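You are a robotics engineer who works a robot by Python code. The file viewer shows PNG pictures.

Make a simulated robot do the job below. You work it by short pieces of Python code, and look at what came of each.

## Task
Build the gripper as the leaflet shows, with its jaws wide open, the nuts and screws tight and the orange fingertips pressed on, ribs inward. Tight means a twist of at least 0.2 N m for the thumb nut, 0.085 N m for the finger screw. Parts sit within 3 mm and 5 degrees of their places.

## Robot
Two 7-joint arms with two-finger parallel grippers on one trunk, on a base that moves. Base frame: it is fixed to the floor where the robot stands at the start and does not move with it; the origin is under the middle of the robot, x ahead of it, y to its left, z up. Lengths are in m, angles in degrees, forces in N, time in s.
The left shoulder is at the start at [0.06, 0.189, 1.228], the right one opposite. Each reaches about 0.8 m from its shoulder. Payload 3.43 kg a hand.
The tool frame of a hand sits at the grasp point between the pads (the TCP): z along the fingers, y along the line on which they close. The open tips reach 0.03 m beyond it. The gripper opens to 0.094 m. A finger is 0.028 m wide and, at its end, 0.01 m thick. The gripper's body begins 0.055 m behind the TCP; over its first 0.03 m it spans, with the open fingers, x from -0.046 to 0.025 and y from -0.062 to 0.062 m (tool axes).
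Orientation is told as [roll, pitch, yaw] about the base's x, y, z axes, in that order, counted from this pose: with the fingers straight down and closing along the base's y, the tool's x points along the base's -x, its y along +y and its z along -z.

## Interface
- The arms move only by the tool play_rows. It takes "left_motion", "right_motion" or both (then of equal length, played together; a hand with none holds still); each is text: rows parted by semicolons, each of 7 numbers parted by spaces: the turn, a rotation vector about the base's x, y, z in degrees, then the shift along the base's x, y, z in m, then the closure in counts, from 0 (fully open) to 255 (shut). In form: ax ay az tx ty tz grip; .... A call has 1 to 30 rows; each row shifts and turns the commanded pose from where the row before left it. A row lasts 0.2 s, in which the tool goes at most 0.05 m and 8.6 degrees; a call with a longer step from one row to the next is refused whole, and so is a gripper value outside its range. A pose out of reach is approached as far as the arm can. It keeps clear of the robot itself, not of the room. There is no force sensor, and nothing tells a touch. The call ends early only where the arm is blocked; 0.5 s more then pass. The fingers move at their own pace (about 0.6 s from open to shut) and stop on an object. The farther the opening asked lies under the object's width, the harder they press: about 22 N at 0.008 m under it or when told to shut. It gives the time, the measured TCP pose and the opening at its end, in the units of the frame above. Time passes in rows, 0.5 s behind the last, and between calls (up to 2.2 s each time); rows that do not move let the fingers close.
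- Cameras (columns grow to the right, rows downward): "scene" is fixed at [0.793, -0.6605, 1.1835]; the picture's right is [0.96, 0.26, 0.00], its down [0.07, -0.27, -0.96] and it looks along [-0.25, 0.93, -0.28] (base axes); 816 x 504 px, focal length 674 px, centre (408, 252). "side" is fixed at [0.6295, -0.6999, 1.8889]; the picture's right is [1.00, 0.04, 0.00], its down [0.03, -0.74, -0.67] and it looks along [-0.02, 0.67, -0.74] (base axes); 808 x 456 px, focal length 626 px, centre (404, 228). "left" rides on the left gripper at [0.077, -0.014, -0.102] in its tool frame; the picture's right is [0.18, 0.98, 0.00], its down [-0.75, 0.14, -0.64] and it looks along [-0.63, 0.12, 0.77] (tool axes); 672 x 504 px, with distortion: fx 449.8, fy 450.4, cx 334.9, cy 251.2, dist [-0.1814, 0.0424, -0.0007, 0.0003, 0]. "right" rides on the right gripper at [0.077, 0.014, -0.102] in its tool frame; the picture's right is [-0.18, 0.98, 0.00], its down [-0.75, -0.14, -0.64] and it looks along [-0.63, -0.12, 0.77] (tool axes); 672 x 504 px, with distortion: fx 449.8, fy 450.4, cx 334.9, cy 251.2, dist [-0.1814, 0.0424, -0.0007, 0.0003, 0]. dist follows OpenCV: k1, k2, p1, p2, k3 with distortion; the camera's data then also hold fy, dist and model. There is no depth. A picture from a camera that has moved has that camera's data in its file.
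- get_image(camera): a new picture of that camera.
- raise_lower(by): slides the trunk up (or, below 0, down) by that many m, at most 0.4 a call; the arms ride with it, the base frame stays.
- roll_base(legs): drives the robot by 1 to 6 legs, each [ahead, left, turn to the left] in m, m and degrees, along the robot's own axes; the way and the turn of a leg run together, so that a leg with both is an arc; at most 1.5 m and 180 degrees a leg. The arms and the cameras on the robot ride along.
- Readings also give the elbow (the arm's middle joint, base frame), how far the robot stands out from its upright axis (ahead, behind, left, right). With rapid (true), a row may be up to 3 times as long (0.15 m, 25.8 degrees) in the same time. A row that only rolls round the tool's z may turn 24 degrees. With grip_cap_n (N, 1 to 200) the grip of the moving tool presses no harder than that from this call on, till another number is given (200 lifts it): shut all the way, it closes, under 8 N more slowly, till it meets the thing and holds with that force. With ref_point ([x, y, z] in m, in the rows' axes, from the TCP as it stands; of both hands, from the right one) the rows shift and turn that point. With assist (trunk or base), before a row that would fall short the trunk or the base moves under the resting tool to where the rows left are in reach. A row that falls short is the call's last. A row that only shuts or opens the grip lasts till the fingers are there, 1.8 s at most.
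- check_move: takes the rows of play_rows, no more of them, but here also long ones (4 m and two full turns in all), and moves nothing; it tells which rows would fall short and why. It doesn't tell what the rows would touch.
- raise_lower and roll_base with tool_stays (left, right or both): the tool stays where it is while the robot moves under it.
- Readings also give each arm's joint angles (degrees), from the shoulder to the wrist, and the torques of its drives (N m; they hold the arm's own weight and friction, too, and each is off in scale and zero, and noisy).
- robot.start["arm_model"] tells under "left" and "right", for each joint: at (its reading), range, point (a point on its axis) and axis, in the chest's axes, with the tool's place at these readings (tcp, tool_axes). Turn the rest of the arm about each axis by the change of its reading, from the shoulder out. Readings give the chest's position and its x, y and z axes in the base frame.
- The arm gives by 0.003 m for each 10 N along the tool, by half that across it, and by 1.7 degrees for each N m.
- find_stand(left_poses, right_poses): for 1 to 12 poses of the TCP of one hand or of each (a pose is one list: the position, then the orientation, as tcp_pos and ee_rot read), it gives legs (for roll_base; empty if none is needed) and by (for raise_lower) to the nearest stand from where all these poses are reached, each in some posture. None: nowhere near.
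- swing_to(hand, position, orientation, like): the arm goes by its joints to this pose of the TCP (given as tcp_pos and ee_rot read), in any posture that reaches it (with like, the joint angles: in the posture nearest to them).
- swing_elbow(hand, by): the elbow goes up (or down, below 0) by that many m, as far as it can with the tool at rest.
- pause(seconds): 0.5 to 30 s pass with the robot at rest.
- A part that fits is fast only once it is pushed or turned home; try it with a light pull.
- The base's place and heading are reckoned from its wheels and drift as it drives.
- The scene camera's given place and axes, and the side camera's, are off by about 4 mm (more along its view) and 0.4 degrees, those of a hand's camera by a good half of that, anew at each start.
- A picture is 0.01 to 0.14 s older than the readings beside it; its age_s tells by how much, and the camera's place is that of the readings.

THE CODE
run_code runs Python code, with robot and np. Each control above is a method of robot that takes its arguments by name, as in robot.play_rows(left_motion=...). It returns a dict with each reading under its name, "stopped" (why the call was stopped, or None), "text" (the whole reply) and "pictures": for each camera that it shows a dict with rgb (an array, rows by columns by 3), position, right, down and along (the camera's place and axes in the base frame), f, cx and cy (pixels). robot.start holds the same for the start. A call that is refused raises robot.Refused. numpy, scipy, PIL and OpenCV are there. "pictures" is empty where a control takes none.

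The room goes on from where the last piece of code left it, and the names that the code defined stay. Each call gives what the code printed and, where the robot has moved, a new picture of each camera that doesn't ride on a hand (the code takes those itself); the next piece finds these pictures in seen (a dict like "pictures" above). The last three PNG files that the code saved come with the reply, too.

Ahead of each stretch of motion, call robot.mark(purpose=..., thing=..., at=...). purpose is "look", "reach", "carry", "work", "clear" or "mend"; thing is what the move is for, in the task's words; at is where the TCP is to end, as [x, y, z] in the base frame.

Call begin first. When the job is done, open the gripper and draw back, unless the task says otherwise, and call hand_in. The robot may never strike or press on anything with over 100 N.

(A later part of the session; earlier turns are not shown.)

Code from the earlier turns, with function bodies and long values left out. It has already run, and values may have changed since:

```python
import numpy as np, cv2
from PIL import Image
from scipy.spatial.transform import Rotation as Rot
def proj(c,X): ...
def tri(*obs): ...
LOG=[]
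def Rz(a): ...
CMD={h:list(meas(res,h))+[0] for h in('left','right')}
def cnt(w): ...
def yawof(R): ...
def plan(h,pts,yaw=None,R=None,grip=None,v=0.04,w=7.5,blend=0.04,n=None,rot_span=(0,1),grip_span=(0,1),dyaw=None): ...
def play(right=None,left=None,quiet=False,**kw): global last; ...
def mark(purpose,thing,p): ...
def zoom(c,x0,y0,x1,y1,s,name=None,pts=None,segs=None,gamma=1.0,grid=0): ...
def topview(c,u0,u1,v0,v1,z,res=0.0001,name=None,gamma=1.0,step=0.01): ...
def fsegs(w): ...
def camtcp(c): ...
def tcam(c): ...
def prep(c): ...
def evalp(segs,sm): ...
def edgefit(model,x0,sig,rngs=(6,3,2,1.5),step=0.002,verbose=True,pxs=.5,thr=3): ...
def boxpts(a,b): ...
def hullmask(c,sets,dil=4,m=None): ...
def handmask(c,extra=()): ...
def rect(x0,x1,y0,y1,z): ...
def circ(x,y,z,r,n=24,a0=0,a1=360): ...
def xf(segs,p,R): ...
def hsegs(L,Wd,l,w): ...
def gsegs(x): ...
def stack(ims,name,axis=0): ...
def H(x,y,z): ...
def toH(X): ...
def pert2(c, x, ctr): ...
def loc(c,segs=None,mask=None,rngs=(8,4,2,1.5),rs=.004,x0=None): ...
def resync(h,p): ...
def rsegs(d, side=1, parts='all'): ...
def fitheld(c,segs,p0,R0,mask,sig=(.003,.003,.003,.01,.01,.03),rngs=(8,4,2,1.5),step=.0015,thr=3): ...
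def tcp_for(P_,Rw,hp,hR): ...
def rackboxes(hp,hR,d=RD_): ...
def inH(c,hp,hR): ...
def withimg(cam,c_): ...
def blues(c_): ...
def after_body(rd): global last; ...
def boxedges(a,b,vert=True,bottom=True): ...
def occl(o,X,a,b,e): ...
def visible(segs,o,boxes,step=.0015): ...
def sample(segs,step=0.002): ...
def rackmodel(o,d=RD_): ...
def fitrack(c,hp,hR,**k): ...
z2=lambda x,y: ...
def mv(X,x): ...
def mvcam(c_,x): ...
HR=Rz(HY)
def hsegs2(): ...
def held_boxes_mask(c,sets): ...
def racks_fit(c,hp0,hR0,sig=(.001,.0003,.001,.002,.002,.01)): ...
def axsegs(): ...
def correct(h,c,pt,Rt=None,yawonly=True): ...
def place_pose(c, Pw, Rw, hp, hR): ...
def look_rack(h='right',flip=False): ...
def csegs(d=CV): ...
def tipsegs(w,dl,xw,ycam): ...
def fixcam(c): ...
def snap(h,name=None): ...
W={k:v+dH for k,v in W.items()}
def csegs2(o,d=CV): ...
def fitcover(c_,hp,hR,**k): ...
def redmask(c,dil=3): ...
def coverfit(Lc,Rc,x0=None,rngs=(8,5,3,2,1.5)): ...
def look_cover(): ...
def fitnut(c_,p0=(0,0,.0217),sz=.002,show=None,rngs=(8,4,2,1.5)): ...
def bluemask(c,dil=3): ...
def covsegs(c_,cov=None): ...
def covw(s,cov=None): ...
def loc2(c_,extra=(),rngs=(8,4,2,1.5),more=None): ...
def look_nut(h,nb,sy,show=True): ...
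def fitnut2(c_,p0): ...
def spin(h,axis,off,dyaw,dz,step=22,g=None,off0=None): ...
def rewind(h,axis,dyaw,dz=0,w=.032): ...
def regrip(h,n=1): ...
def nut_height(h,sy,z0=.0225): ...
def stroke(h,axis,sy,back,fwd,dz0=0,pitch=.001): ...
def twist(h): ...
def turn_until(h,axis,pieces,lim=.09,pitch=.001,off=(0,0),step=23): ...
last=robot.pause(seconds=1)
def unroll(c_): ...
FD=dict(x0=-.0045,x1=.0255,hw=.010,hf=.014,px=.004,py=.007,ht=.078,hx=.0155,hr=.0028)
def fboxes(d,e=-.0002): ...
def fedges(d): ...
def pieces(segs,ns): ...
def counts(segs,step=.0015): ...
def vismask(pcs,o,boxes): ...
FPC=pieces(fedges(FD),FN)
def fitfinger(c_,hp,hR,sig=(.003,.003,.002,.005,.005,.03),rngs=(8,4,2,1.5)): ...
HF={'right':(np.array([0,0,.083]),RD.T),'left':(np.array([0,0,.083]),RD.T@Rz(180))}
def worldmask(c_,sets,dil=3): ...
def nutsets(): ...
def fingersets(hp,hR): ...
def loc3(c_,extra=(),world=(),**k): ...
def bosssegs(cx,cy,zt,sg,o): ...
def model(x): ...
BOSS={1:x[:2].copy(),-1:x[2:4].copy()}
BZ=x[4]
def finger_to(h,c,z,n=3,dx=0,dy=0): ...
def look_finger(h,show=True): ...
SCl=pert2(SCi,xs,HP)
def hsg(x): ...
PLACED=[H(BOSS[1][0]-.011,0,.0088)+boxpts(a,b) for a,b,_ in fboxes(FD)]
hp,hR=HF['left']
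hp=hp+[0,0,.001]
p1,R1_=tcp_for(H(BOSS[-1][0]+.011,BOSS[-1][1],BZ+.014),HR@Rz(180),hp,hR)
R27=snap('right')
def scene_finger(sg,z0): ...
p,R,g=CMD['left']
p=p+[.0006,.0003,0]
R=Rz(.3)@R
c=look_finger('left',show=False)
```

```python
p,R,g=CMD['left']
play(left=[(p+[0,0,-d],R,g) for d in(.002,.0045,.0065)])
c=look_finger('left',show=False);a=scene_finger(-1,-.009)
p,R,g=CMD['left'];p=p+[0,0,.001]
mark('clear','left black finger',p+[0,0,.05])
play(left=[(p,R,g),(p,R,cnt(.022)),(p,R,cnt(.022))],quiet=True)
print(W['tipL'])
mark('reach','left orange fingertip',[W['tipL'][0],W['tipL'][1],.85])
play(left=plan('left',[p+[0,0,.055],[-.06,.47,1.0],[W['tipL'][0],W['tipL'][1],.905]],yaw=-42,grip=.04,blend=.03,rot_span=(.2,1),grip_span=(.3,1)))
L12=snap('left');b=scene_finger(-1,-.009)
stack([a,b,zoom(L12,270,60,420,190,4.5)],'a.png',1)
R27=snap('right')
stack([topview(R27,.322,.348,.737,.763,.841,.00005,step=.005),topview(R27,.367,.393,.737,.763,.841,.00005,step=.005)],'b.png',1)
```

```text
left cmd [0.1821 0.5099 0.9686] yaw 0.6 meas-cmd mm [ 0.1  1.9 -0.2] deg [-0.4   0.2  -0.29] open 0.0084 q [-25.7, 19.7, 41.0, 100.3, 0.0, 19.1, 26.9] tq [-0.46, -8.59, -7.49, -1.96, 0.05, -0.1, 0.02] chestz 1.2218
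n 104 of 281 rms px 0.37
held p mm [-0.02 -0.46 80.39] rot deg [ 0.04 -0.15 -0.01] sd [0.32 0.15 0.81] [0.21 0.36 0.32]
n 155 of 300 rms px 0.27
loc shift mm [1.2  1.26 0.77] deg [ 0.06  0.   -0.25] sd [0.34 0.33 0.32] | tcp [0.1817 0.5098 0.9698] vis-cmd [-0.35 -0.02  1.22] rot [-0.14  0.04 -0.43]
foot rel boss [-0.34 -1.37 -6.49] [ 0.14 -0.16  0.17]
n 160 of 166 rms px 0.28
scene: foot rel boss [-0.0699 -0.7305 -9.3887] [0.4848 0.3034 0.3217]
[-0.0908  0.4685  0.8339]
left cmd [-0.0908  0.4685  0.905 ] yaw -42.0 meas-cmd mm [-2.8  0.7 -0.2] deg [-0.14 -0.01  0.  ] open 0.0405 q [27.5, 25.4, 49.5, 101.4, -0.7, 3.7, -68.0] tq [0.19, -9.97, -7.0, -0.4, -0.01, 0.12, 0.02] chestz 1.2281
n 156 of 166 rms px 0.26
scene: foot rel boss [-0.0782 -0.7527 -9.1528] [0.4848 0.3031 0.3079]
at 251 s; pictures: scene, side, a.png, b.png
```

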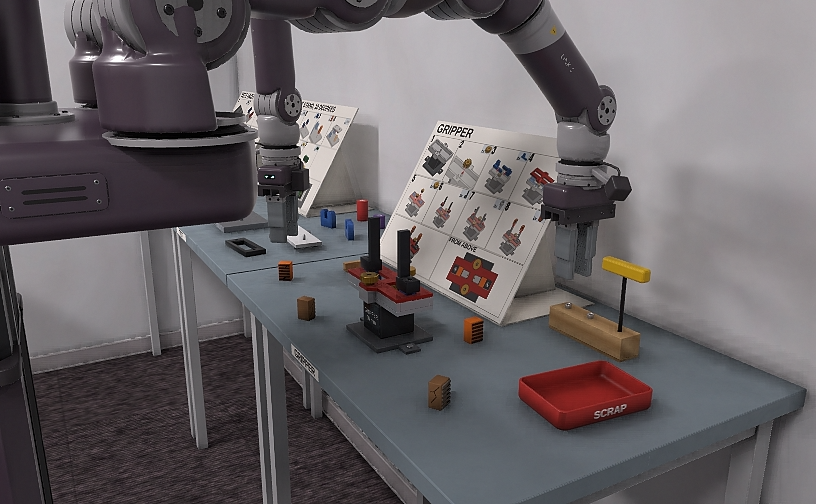

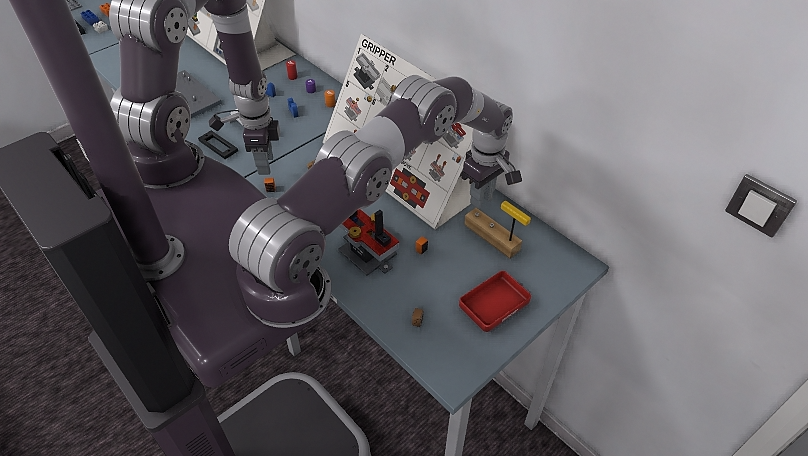

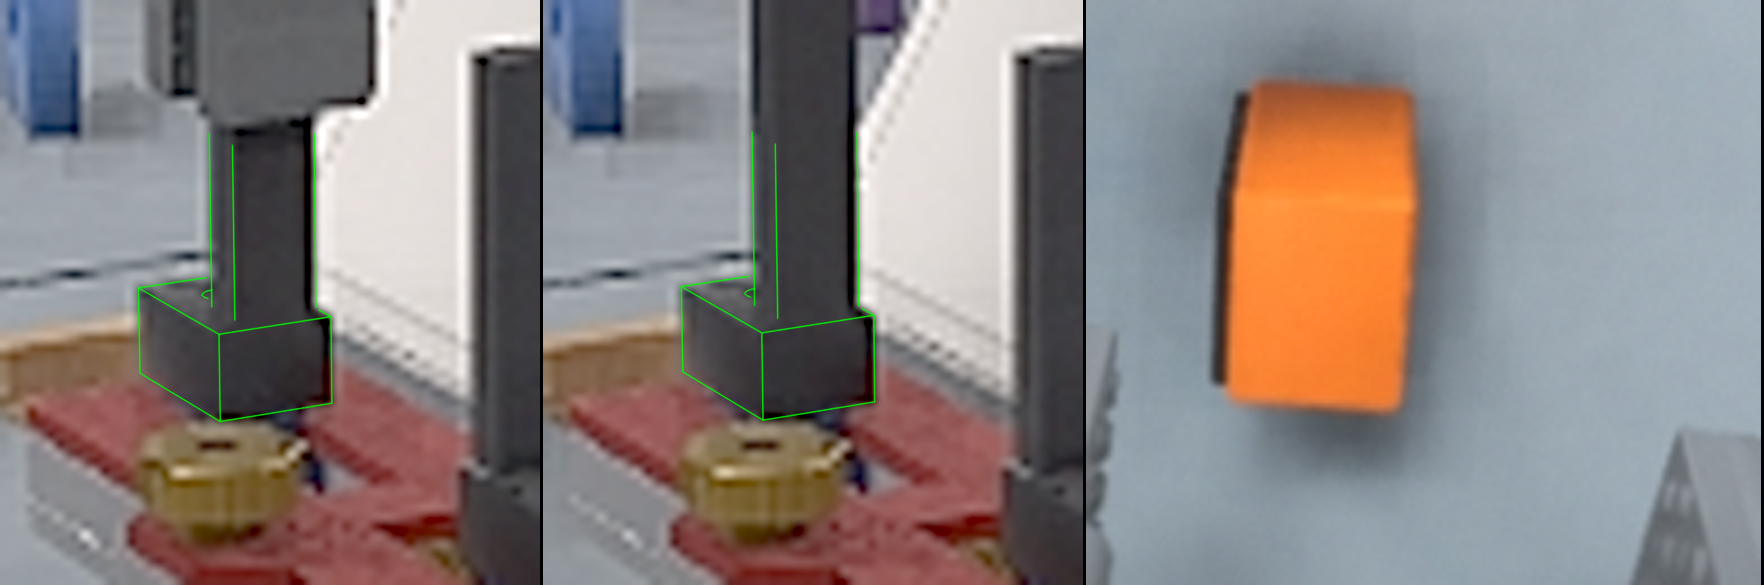

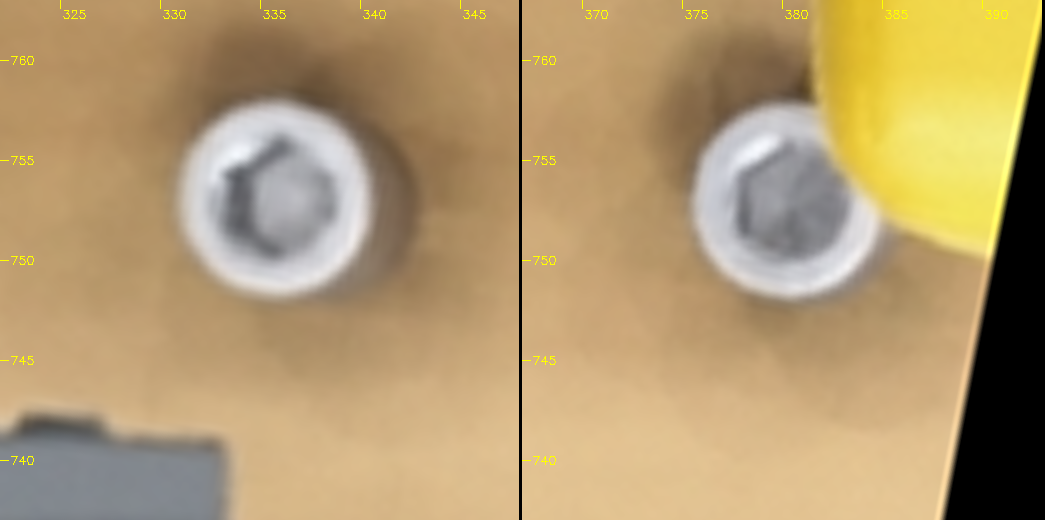

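```python
PLACED=[H(BOSS[sg][0]-sg*.011,0,.0088)+boxpts(a,b)@Rz(0 if sg==1 else 180).T for sg in(1,-1) for a,b,_ in fboxes(FD)]
resync('right',camtcp(R27)[0]);print(CMD['right'][0])
mark('reach','first finger screw',[.3422,.753,.8655])
play(plan('right',[[.3422,.753,.89],[.3422,.753,.8655]],grip=.018,v=.02,blend=.01))
R28=snap('right');t=tcam(R28)
def ssegs(p,r=.00485): return [circ(p[0],p[1],p[2],r,20)]
zoom(t,260,120,420,270,6,'a.png',segs=ssegs([-.0065,0,.0245])+fsegs(R28['open'])[:2])
```

```text
[0.3409 0.7523 0.915 ]
right cmd [0.3422 0.753  0.8655] yaw 90.0 meas-cmd mm [ 0.1 -2.3  0.2] deg [-0.  -0.2 -0.2] open 0.019 q [-8.1, 87.1, -6.6, 51.7, -0.1, 47.8, -82.4] tq [0.77, -22.82, -12.61, -4.68, -0.04, -0.01, 0.08] chestz 1.2281
at 252 s; pictures: scene, side, a.png
```

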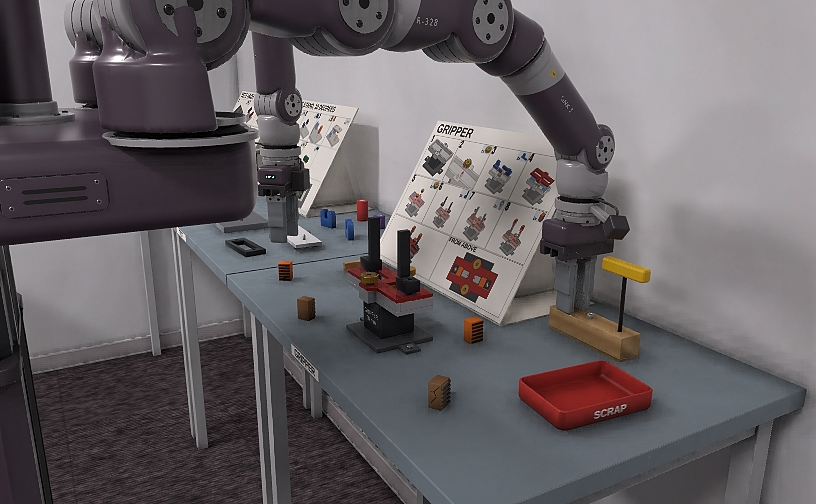

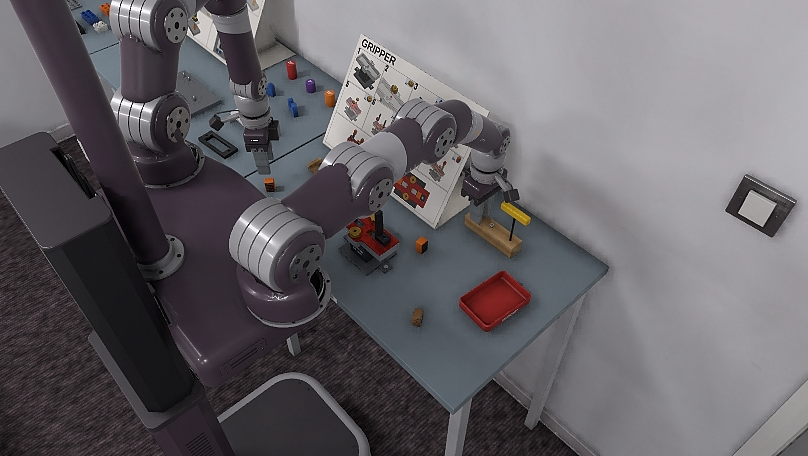

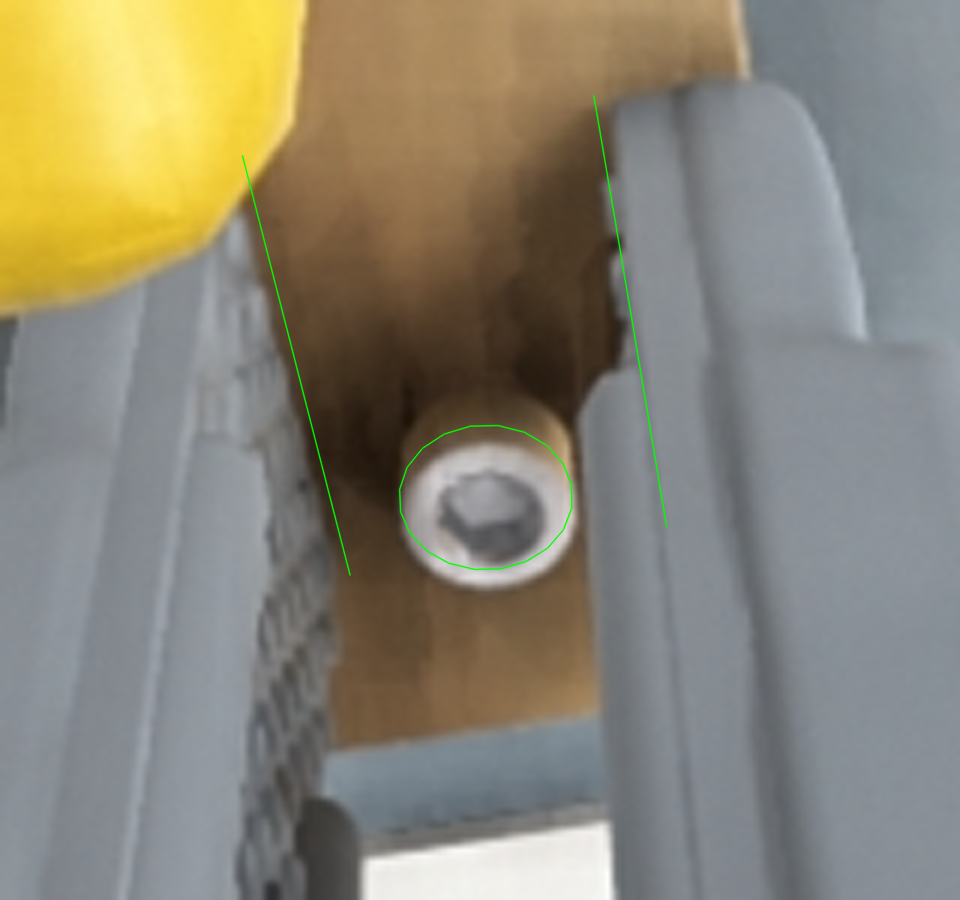

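```python
def yellowmask(c,dil=4):
    im=c['rgb'].astype(int);m=((im[...,0]>150)&(im[...,2]<.42*im[...,1])&(im[...,1]>.68*im[...,0])).astype(np.uint8);return cv2.dilate(m,np.ones((2*dil+1,2*dil+1),np.uint8))>0
def woodfit(c_,p0,show=None):
    prep(c_);o=c_['position'];m=handmask(c_)|yellowmask(c_)
    def sg(x):
        s=[np.array([[.002,-.017,0],[.12,-.017,0]]),np.array([[.002,.017,0],[.12,.017,0]]),np.array([[0,-.016,0],[0,.016,0]]),circ(.020,0,x[4],.00485,12,100,260),circ(.065,0,x[4],.00485,12,100,260)]
        return xf(s,x[:3],Rz(x[3]))
    x=edgefit(lambda x:[(c_,sg(x),m)],list(p0)+[0,.006],[.002,.002,.002,1,.0005],rngs=(6,3,1.5));p,R=camtcp(c_)
    print(x,edgefit.sd,'tips over wood',(p[2]-.03-x[2])*1e3,'scr1 in tool',R.T@(x[:3]+Rz(x[3])@[.02,0,x[4]]-p)*1e3,'scr2',R.T@(x[:3]+Rz(x[3])@[.065,0,x[4]]-p)*1e3)
    return x,zoom(c_,220,0,450,290,2.5,segs=sg(x))
x1,a=woodfit(R27,[.3157,.753,.834]);x2,b=woodfit(R28,[.315,.752,.834]);stack([a,b],'a.png',1)
```

```text
n 75 of 156 rms px 0.49
[ 0.3187  0.7527  0.84   -0.4632  0.0064] [0.0003 0.0002 0.0007 0.283  0.0004] tips over wood 45.02413151730866 scr1 in tool [-2.2752 -0.3155 68.6326] scr2 [42.7247 -0.2187 68.6759]
n 43 of 156 rms px 0.37
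[ 0.3156  0.7518  0.8338 -0.817   0.0064] [0.0004 0.0003 0.0006 0.234  0.0003] tips over wood 0.18662940807301354 scr1 in tool [-7.1651  0.1403 23.7771] scr2 [37.8328  0.5705 23.8449]
at 252 s; pictures: a.png
```

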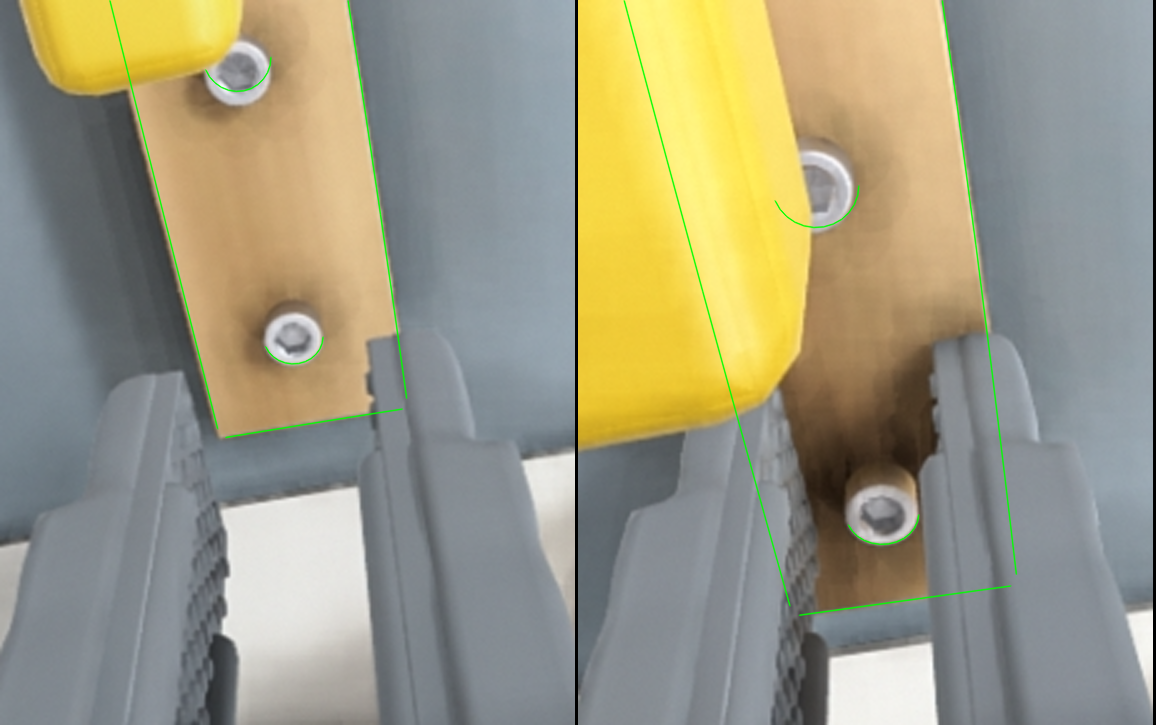

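```python
p,R,g=CMD['right'];p=p+[0,0,.0004]
play([(p,R,cnt(.014)),(p,R,255)],grip_cap_n=10)
R29=snap('right')
mark('carry','first finger screw',H(.066,0,.06))
play([(p+[0,0,d],R,255) for d in(.003,.009,.018,.03,.04,.045)])
R30=snap('right');s_=snap('scene')
stack([zoom(tcam(c_),290,150,390,250,6,segs=ssegs([-.0072,0,.0240])) for c_ in(R29,R30)]+[zoom(s_,548,255,598,315,10)],'a.png',1)
```

```text
right cmd [0.3422 0.753  0.8659] yaw 90.0 meas-cmd mm [-1.4 -0.4 -0.3] deg [-0.1 -0.3 -0.2] open 0.0092 q [-8.2, 87.2, -6.7, 51.4, -0.2, 48.3, -82.2] tq [0.19, -22.69, -12.52, -4.33, -0.07, -0.03, 0.12] chestz 1.2281
right cmd [0.3422 0.753  0.9109] yaw 90.0 meas-cmd mm [-1.2 -1.9 -0.7] deg [-0.1 -0.3 -0.2] open 0.0092 q [-8.2, 79.7, -6.2, 57.5, -0.2, 49.1, -82.3] tq [0.47, -21.8, -13.12, -5.07, -0.08, 0.05, 0.1] chestz 1.2281
at 255 s; pictures: scene, side, a.png
```

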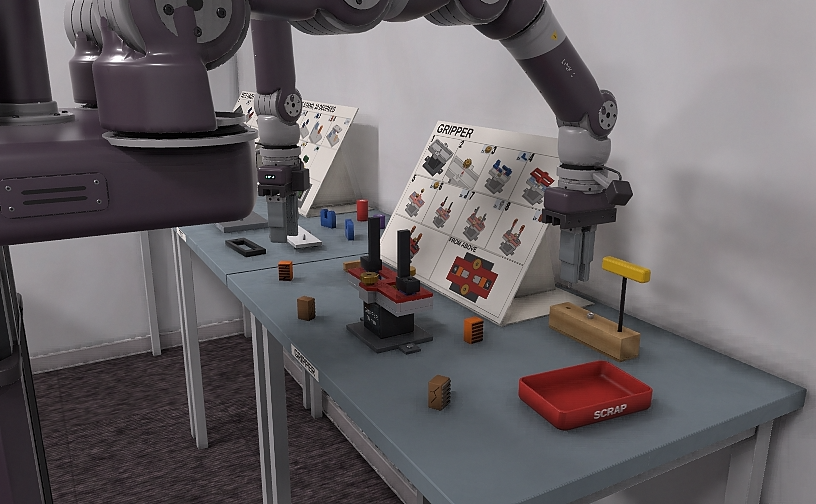

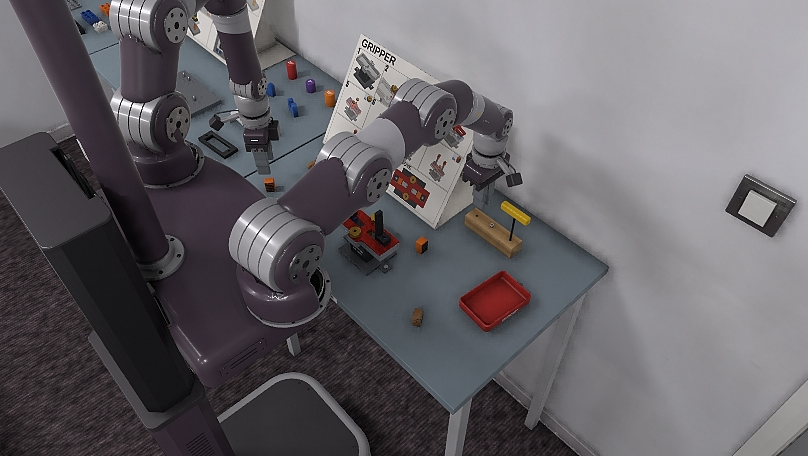

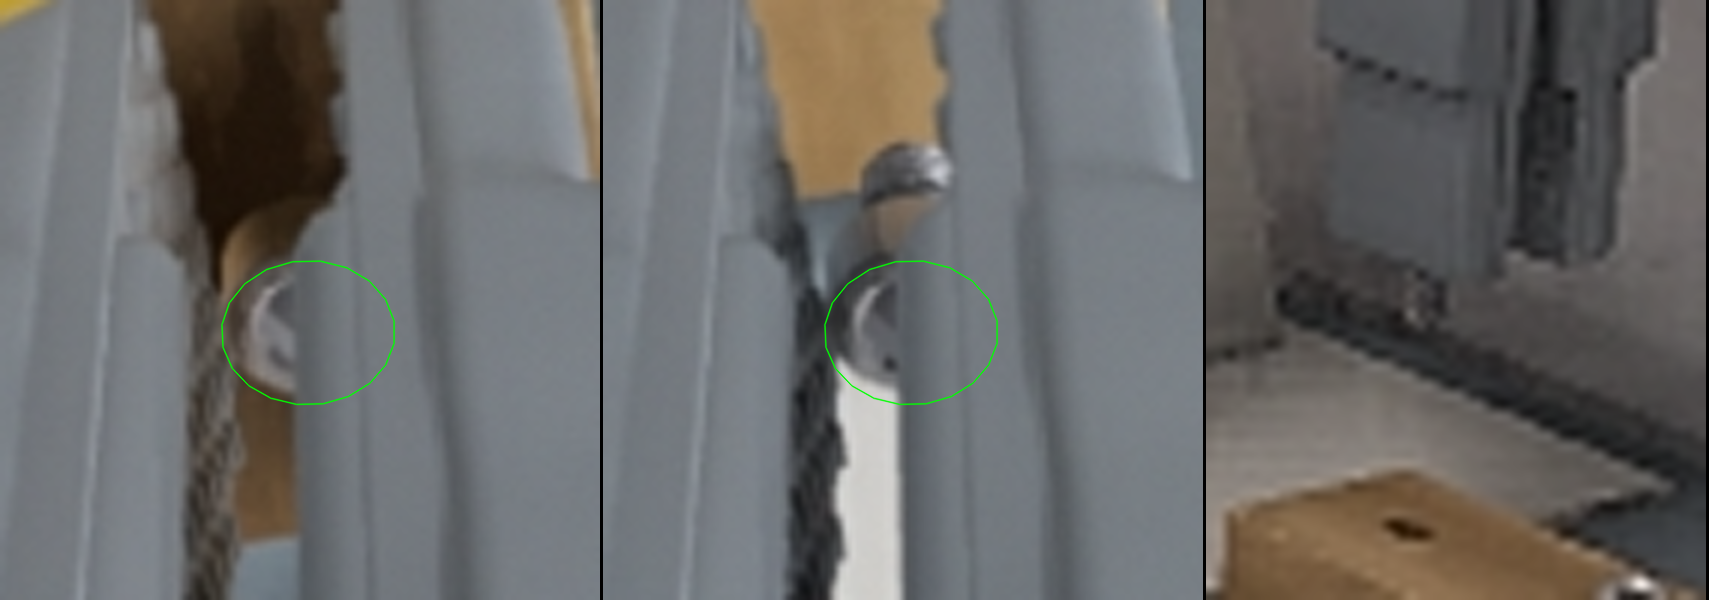

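```python
hole={sg:H(BOSS[sg][0]+sg*.005,BOSS[sg][1],.0235) for sg in(1,-1)}
p=CMD['right'][0];p1=hole[1]+[.0065+.005,0,.0405+.014]
play(plan('right',[[p[0],p[1]-.003,.965],[.345,.53,.97],p1+[.02,0,.004],p1],blend=.04,v=.03))
R31=snap('right');s_=snap('scene')
stack([zoom(R31,230,30,450,260,4,gamma=.75),zoom(s_,385,240,445,305,12,gamma=.75)],'a.png',1)
```

```text
right cmd [0.2968 0.511  0.956 ] yaw 90.0 meas-cmd mm [-2.4 -1.8 -2. ] deg [-0.1 -0.2 -0.3] open 0.0091 q [-22.2, 37.2, 15.7, 117.9, -0.9, 9.4, -67.4] tq [0.68, -15.05, -9.03, -1.41, -0.03, 0.06, 0.08] chestz 1.2263
at 258 s; pictures: scene, side, a.png
```

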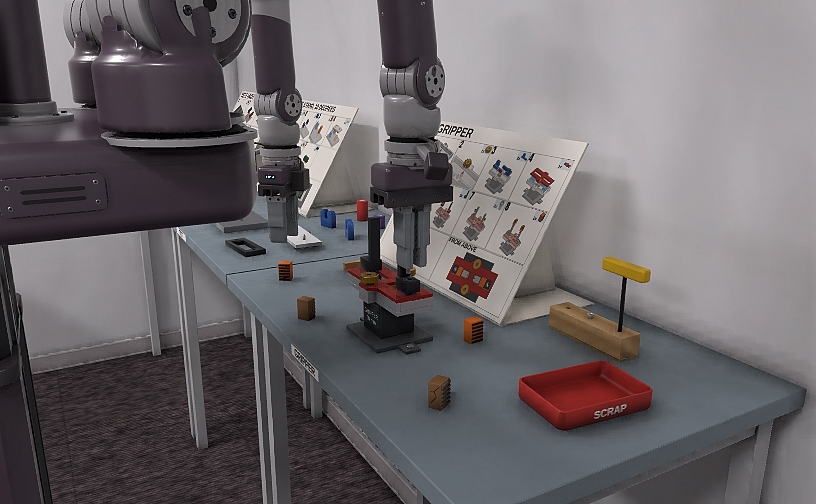

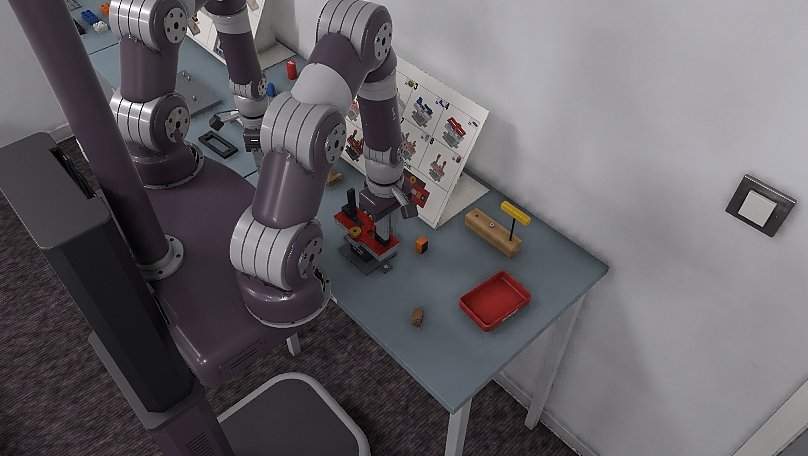

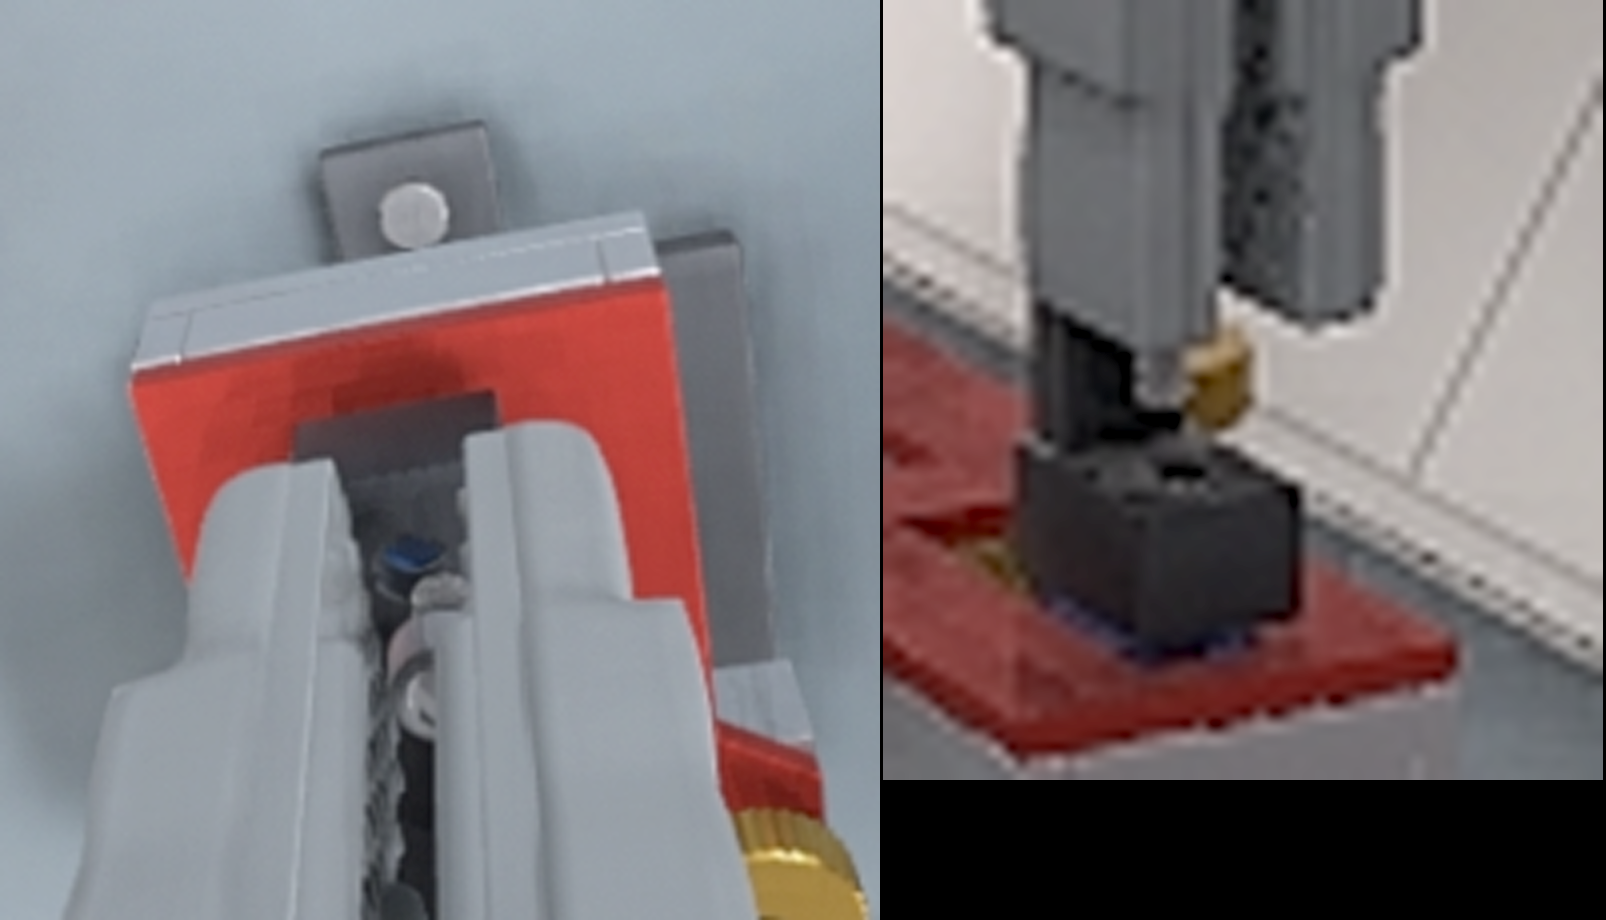

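```python
import inspect
c_=snap('right')
print(c_['open'], c_.keys())
scr=[boxpts((-.012,-.005,.024),(-.001,.005,.031)),boxpts((-.0095,-.003,.03),(-.0035,.003,.042))]
c=loc3(c_,extra=scr,world=PLACED)
print('vp',c['vp'],'cmd',CMD['right'][0],'yaw',yawof(c['vR']), Rot.from_matrix(c['vR']@CMD['right'][1].T).as_rotvec(degrees=True))
sp=c['vp']+c['vR']@np.array([-.0068,0,.0405])
print('tip',sp,'hole',hole[1])
a=zoom(c,230,90,450,260,5,None,segs=[circ(*hole[1],.0028),circ(*sp,.0026),circ(*(sp+[0,0,.0105]),.0048)],gamma=.6)
b=zoom(c,230,90,450,260,5,None,gamma=.6)
stack([a,b],'a.png',0)
Image.fromarray(c_['rgb']).save('b.png')
s=withimg(SCl,snap('scene'))
q=proj(s,np.array([hole[1]]))[0].astype(int);print(q)
a=zoom(s,q[0]-50,q[1]-60,q[0]+50,q[1]+30,8,None,segs=[circ(*hole[1],.0028),circ(*sp,.0026)],gamma=.6)
b=zoom(s,q[0]-50,q[1]-60,q[0]+50,q[1]+30,8,None,gamma=.6)
stack([a,b],'c.png',1)
```

```text
0.0091 dict_keys(['position', 'right', 'down', 'along', 'f', 'cx', 'cy', 'fy', 'dist', 'model', 'age_s', 'rgb', 'hand', 'p', 'R', 'open', 'cp', 'cR', 'q', 'id', 'fixed'])
n 43 of 300 rms px 0.15
loc shift mm [ 1.76 -0.94  0.53] deg [-0.02 -0.02  0.03] sd [0.39 0.32 0.7 ] | tcp [0.2952 0.5085 0.9547] vis-cmd [-1.66 -2.58 -1.31] rot [-0.24 -0.23 -0.27]
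vp [0.2952 0.5085 0.9547] cmd [0.2968 0.511  0.956 ] yaw 89.73139086202777 [-0.2433 -0.2272 -0.2681]
tip [0.2885 0.5083 0.9142] hole [0.2853 0.511  0.9015]
[409 279]
at 258 s; pictures: a.png, b.png, c.png
```

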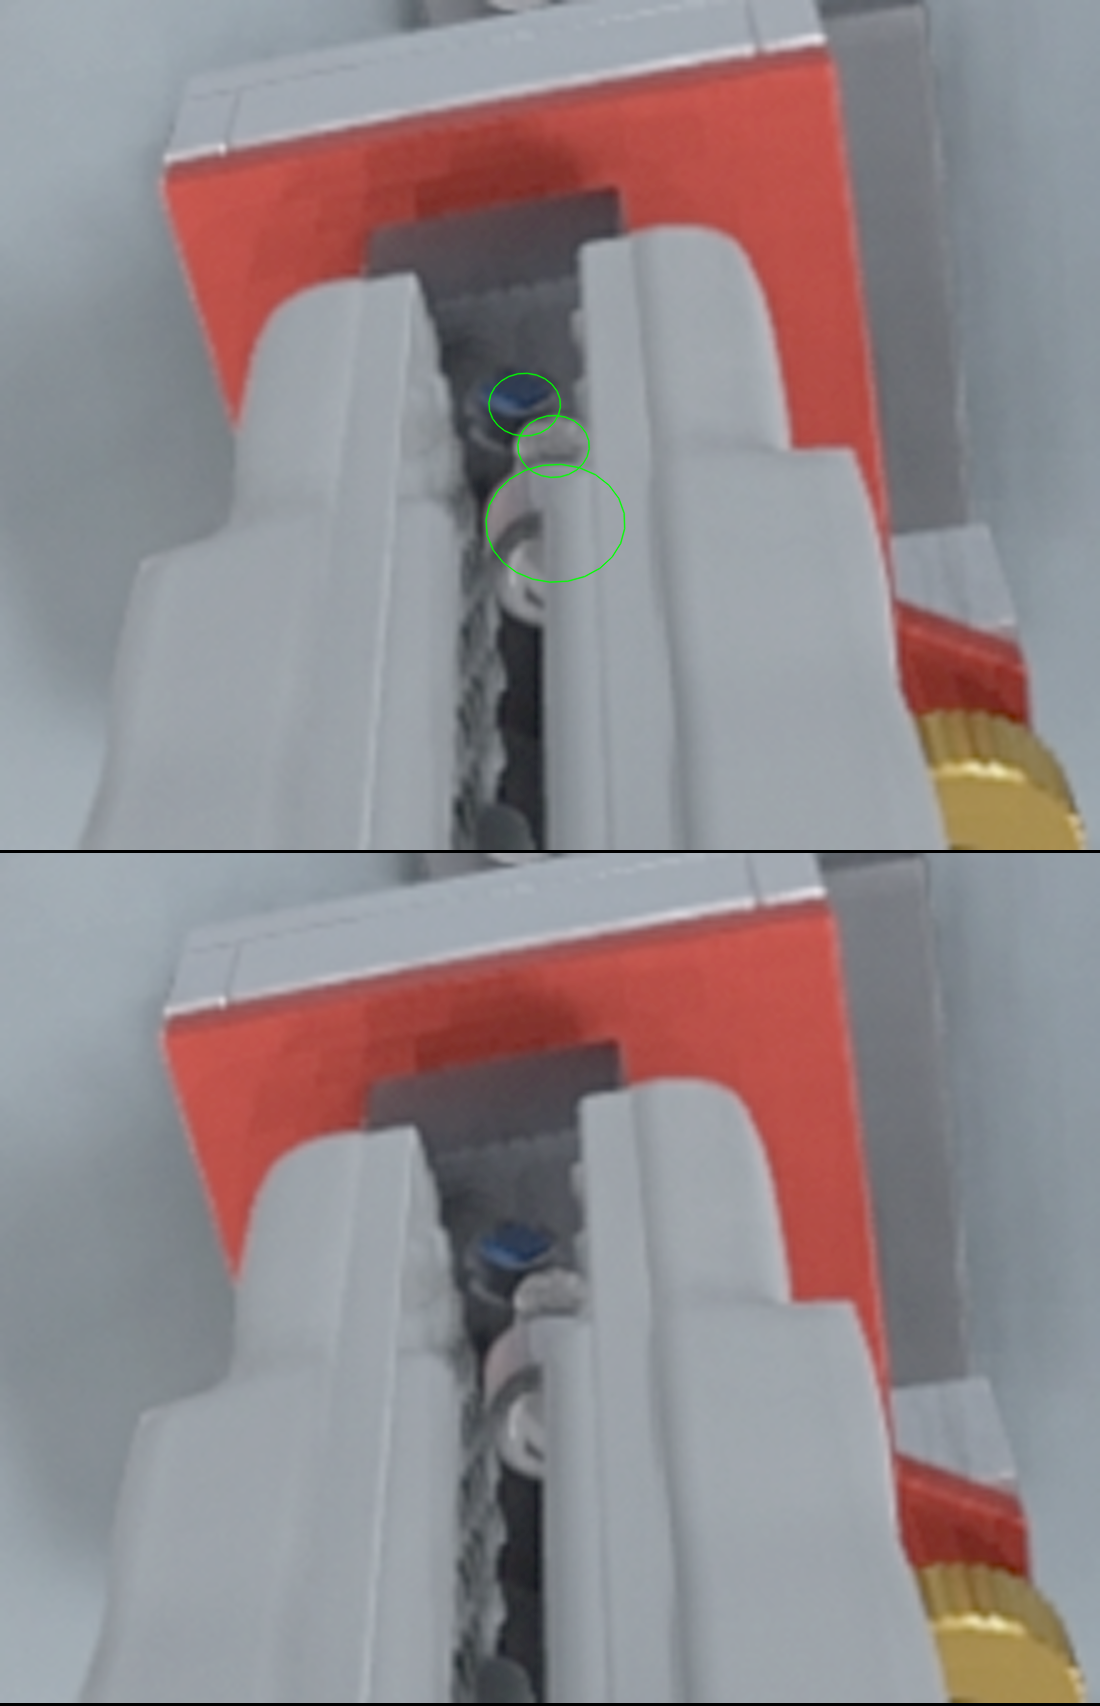

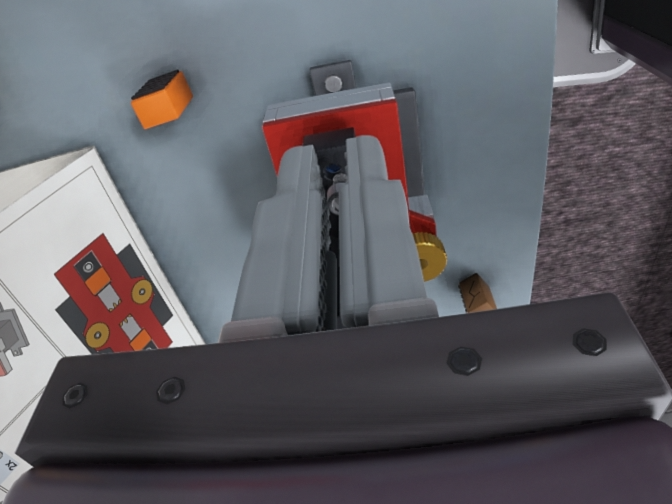

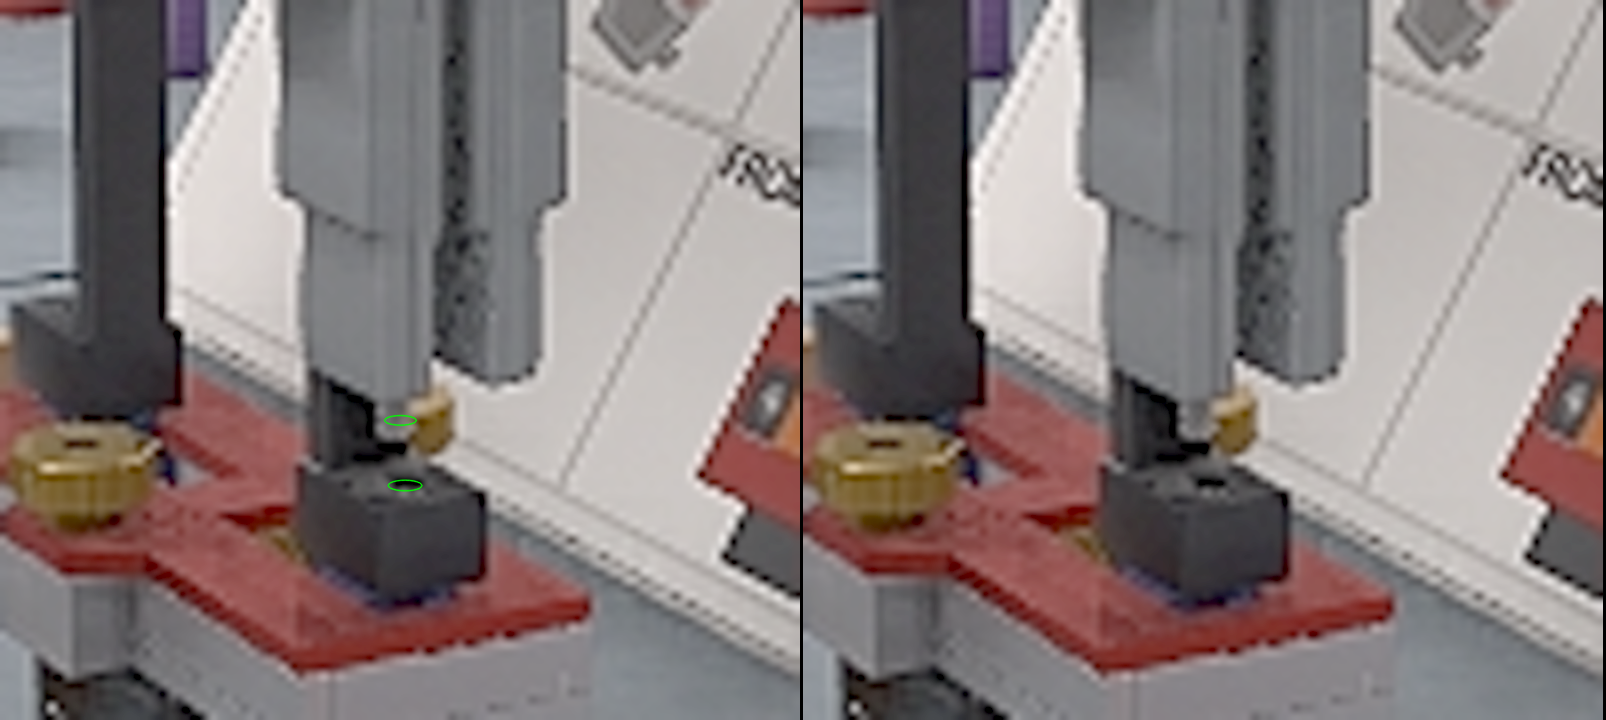

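```python
def avg(h,n=6):
    cs=[snap(h) for i in range(n)];d=dict(cs[-1]);d['rgb']=np.mean([x['rgb'] for x in cs],0).round().astype(np.uint8);d['rgbf']=np.mean([x['rgb'] for x in cs],0)
    del LOG[-n:-1]
    return d
def zs(c,x0,y0,x1,y1,s,lo=0,hi=255,name=None,**k):
    d=dict(c);f=c.get('rgbf',c['rgb']).astype(float)
    d['rgb']=np.clip((f-lo)/(hi-lo)*255,0,255).astype(np.uint8);return zoom(d,x0,y0,x1,y1,s,name,**k)
ca=avg('right');c2=dict(c);c2['rgb']=ca['rgb'];c2['rgbf']=ca['rgbf']
sa=avg('scene');s2=withimg(SCl,sa);s2['rgbf']=sa['rgbf']
print(np.abs(ca['rgb'].astype(int)-c_['rgb']).mean())
a=zs(c2,305,125,365,215,12,0,110,grid=10)
b=zs(c2,305,125,365,215,12,0,110,grid=10,segs=[circ(*hole[1],.0028),circ(*(hole[1]-[0,0,.0056]),.0028),circ(*sp,.0026)])
stack([a,b],'a.png',1)
a=zs(s2,390,255,430,295,20,0,150,grid=5)
b=zs(s2,390,255,430,295,20,0,150,grid=5,segs=[circ(*hole[1],.0028),circ(*sp,.0026)])
stack([a,b],'c.png',1)
print(s2['position'],s2['right'],s2['along'])
```

```text
0.969247015936004
[1.0246 0.0911 1.1841] [0.4918 0.8707 0.002 ] [-0.8364  0.473  -0.2769]
at 258 s; pictures: a.png, c.png
```

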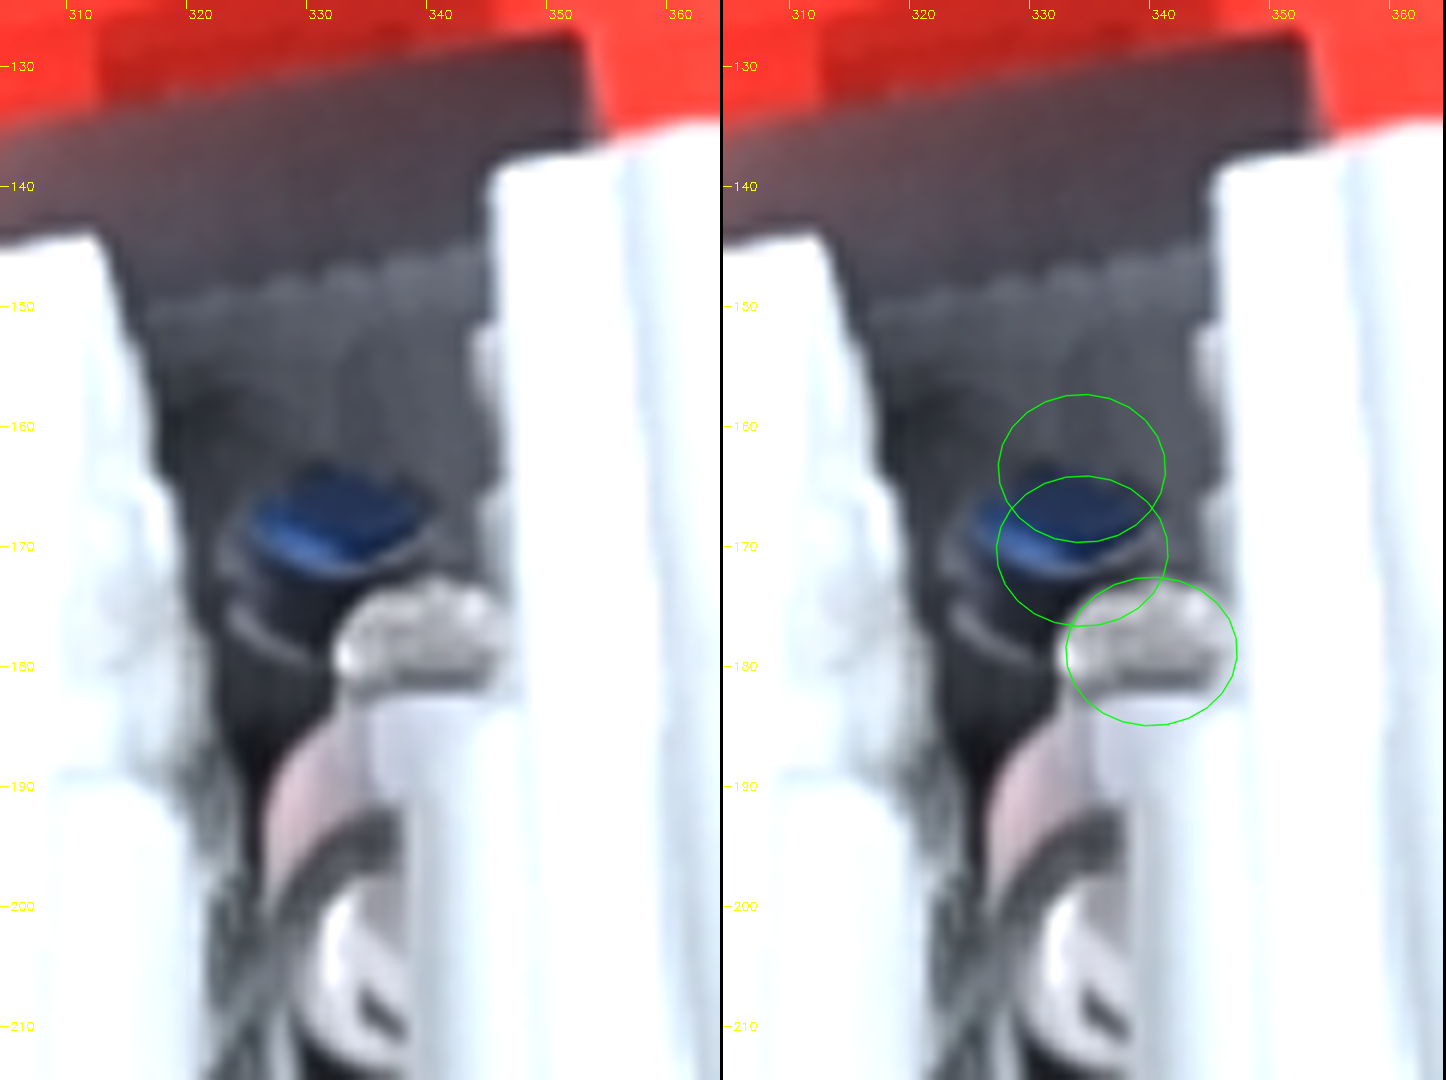

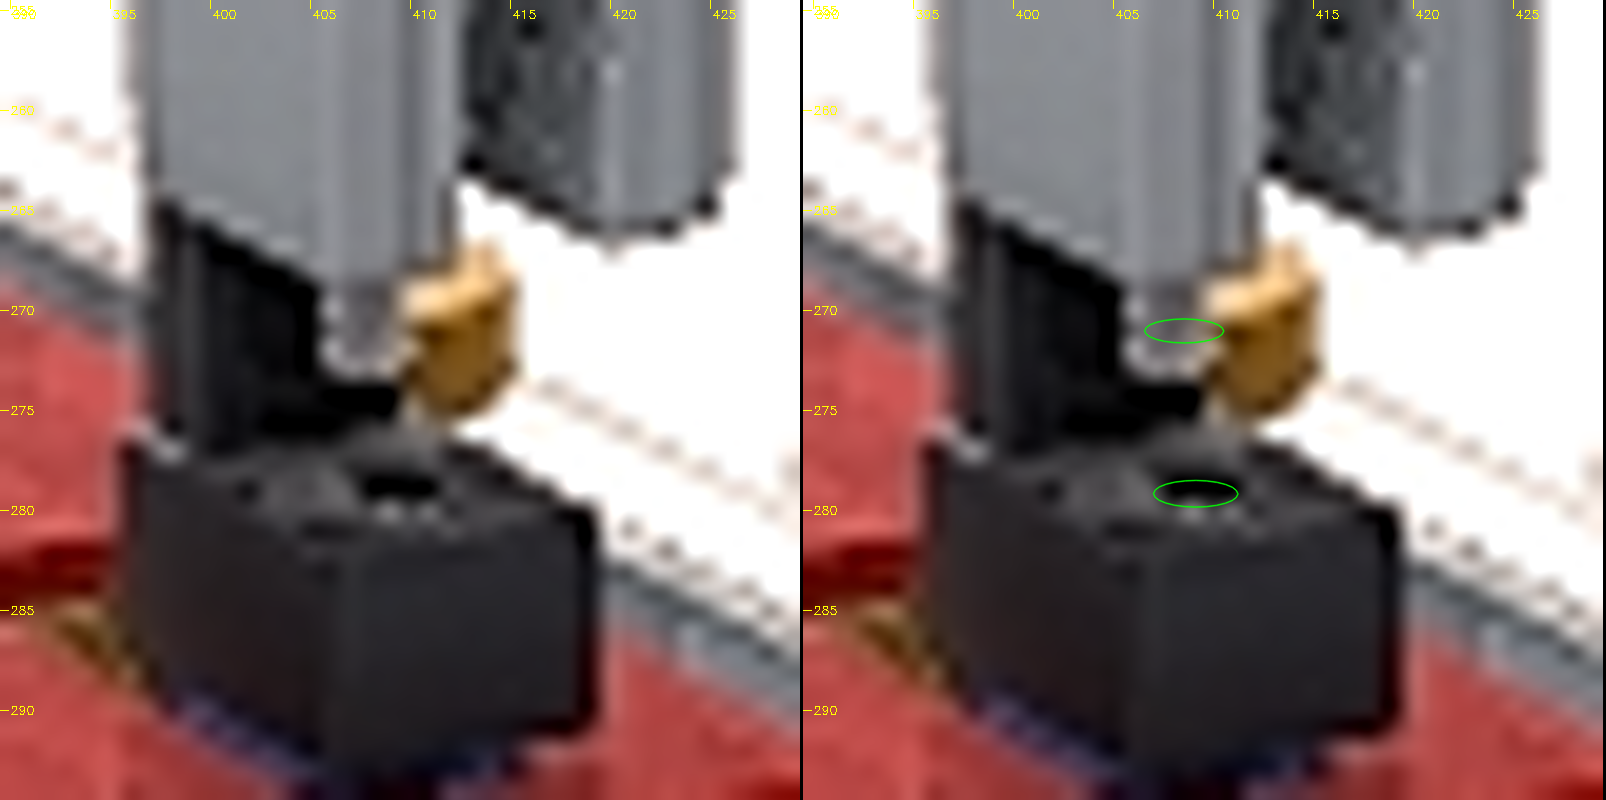

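```python
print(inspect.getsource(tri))
Hh=tri((c2,332.3,171.5),(s2,409.4,279.0));St=tri((c2,340.0,178.8),(s2,407.5,272.7))
print(Hh,St)
```

```text
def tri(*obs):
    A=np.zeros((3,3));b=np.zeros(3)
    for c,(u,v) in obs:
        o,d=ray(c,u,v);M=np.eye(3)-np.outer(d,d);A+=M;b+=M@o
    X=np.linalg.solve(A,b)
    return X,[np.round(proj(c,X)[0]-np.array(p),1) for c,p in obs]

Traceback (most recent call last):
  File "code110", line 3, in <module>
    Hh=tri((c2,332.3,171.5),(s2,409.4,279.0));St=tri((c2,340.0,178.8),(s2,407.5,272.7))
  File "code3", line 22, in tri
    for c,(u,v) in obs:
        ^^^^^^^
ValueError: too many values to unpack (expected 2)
at 258 s; pictures: none, as the robot has not moved
```

```python
Hh=tri((c2,(332.3,171.5)),(s2,(409.4,279.0)));St=tri((c2,(340.0,178.8)),(s2,(407.5,272.7)))
print(Hh,St, (Hh[0]-St[0])*1000)
print('tip in tool',c['vR'].T@(St[0]-c['vp'])*1000)
print([ (k,np.round(toH(x.min(0))*1000,1),np.round(toH(x.max(0))*1000,1)) for k,x in enumerate(PLACED)])
print(last['right_joint torques'])
```

```text
(array([0.2849, 0.5118, 0.9015]), [array([0.3, 0.2]), array([0.1, 0. ])]) (array([0.2865, 0.5083, 0.9112]), [array([1.1, 0.5]), array([0.3, 0.1])]) [-1.6151  3.5082 -9.7177]
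tip in tool [-8.7948 -0.0129 43.4548]
[(0, array([ 39.8, -10.1,   8.8]), array([69.7, 10.1, 23.5])), (1, array([39.6, -7.3, 22.5]), array([48. ,  7.3, 86.8])), (2, array([-69. , -10.1,   8.8]), array([-39. ,  10.1,  23.5])), (3, array([-47.2,  -7.3,  22.5]), array([-38.9,   7.3,  86.8]))]
[0.68, -15.05, -9.03, -1.41, -0.03, 0.06, 0.08]
at 258 s; pictures: none, as the robot has not moved
```

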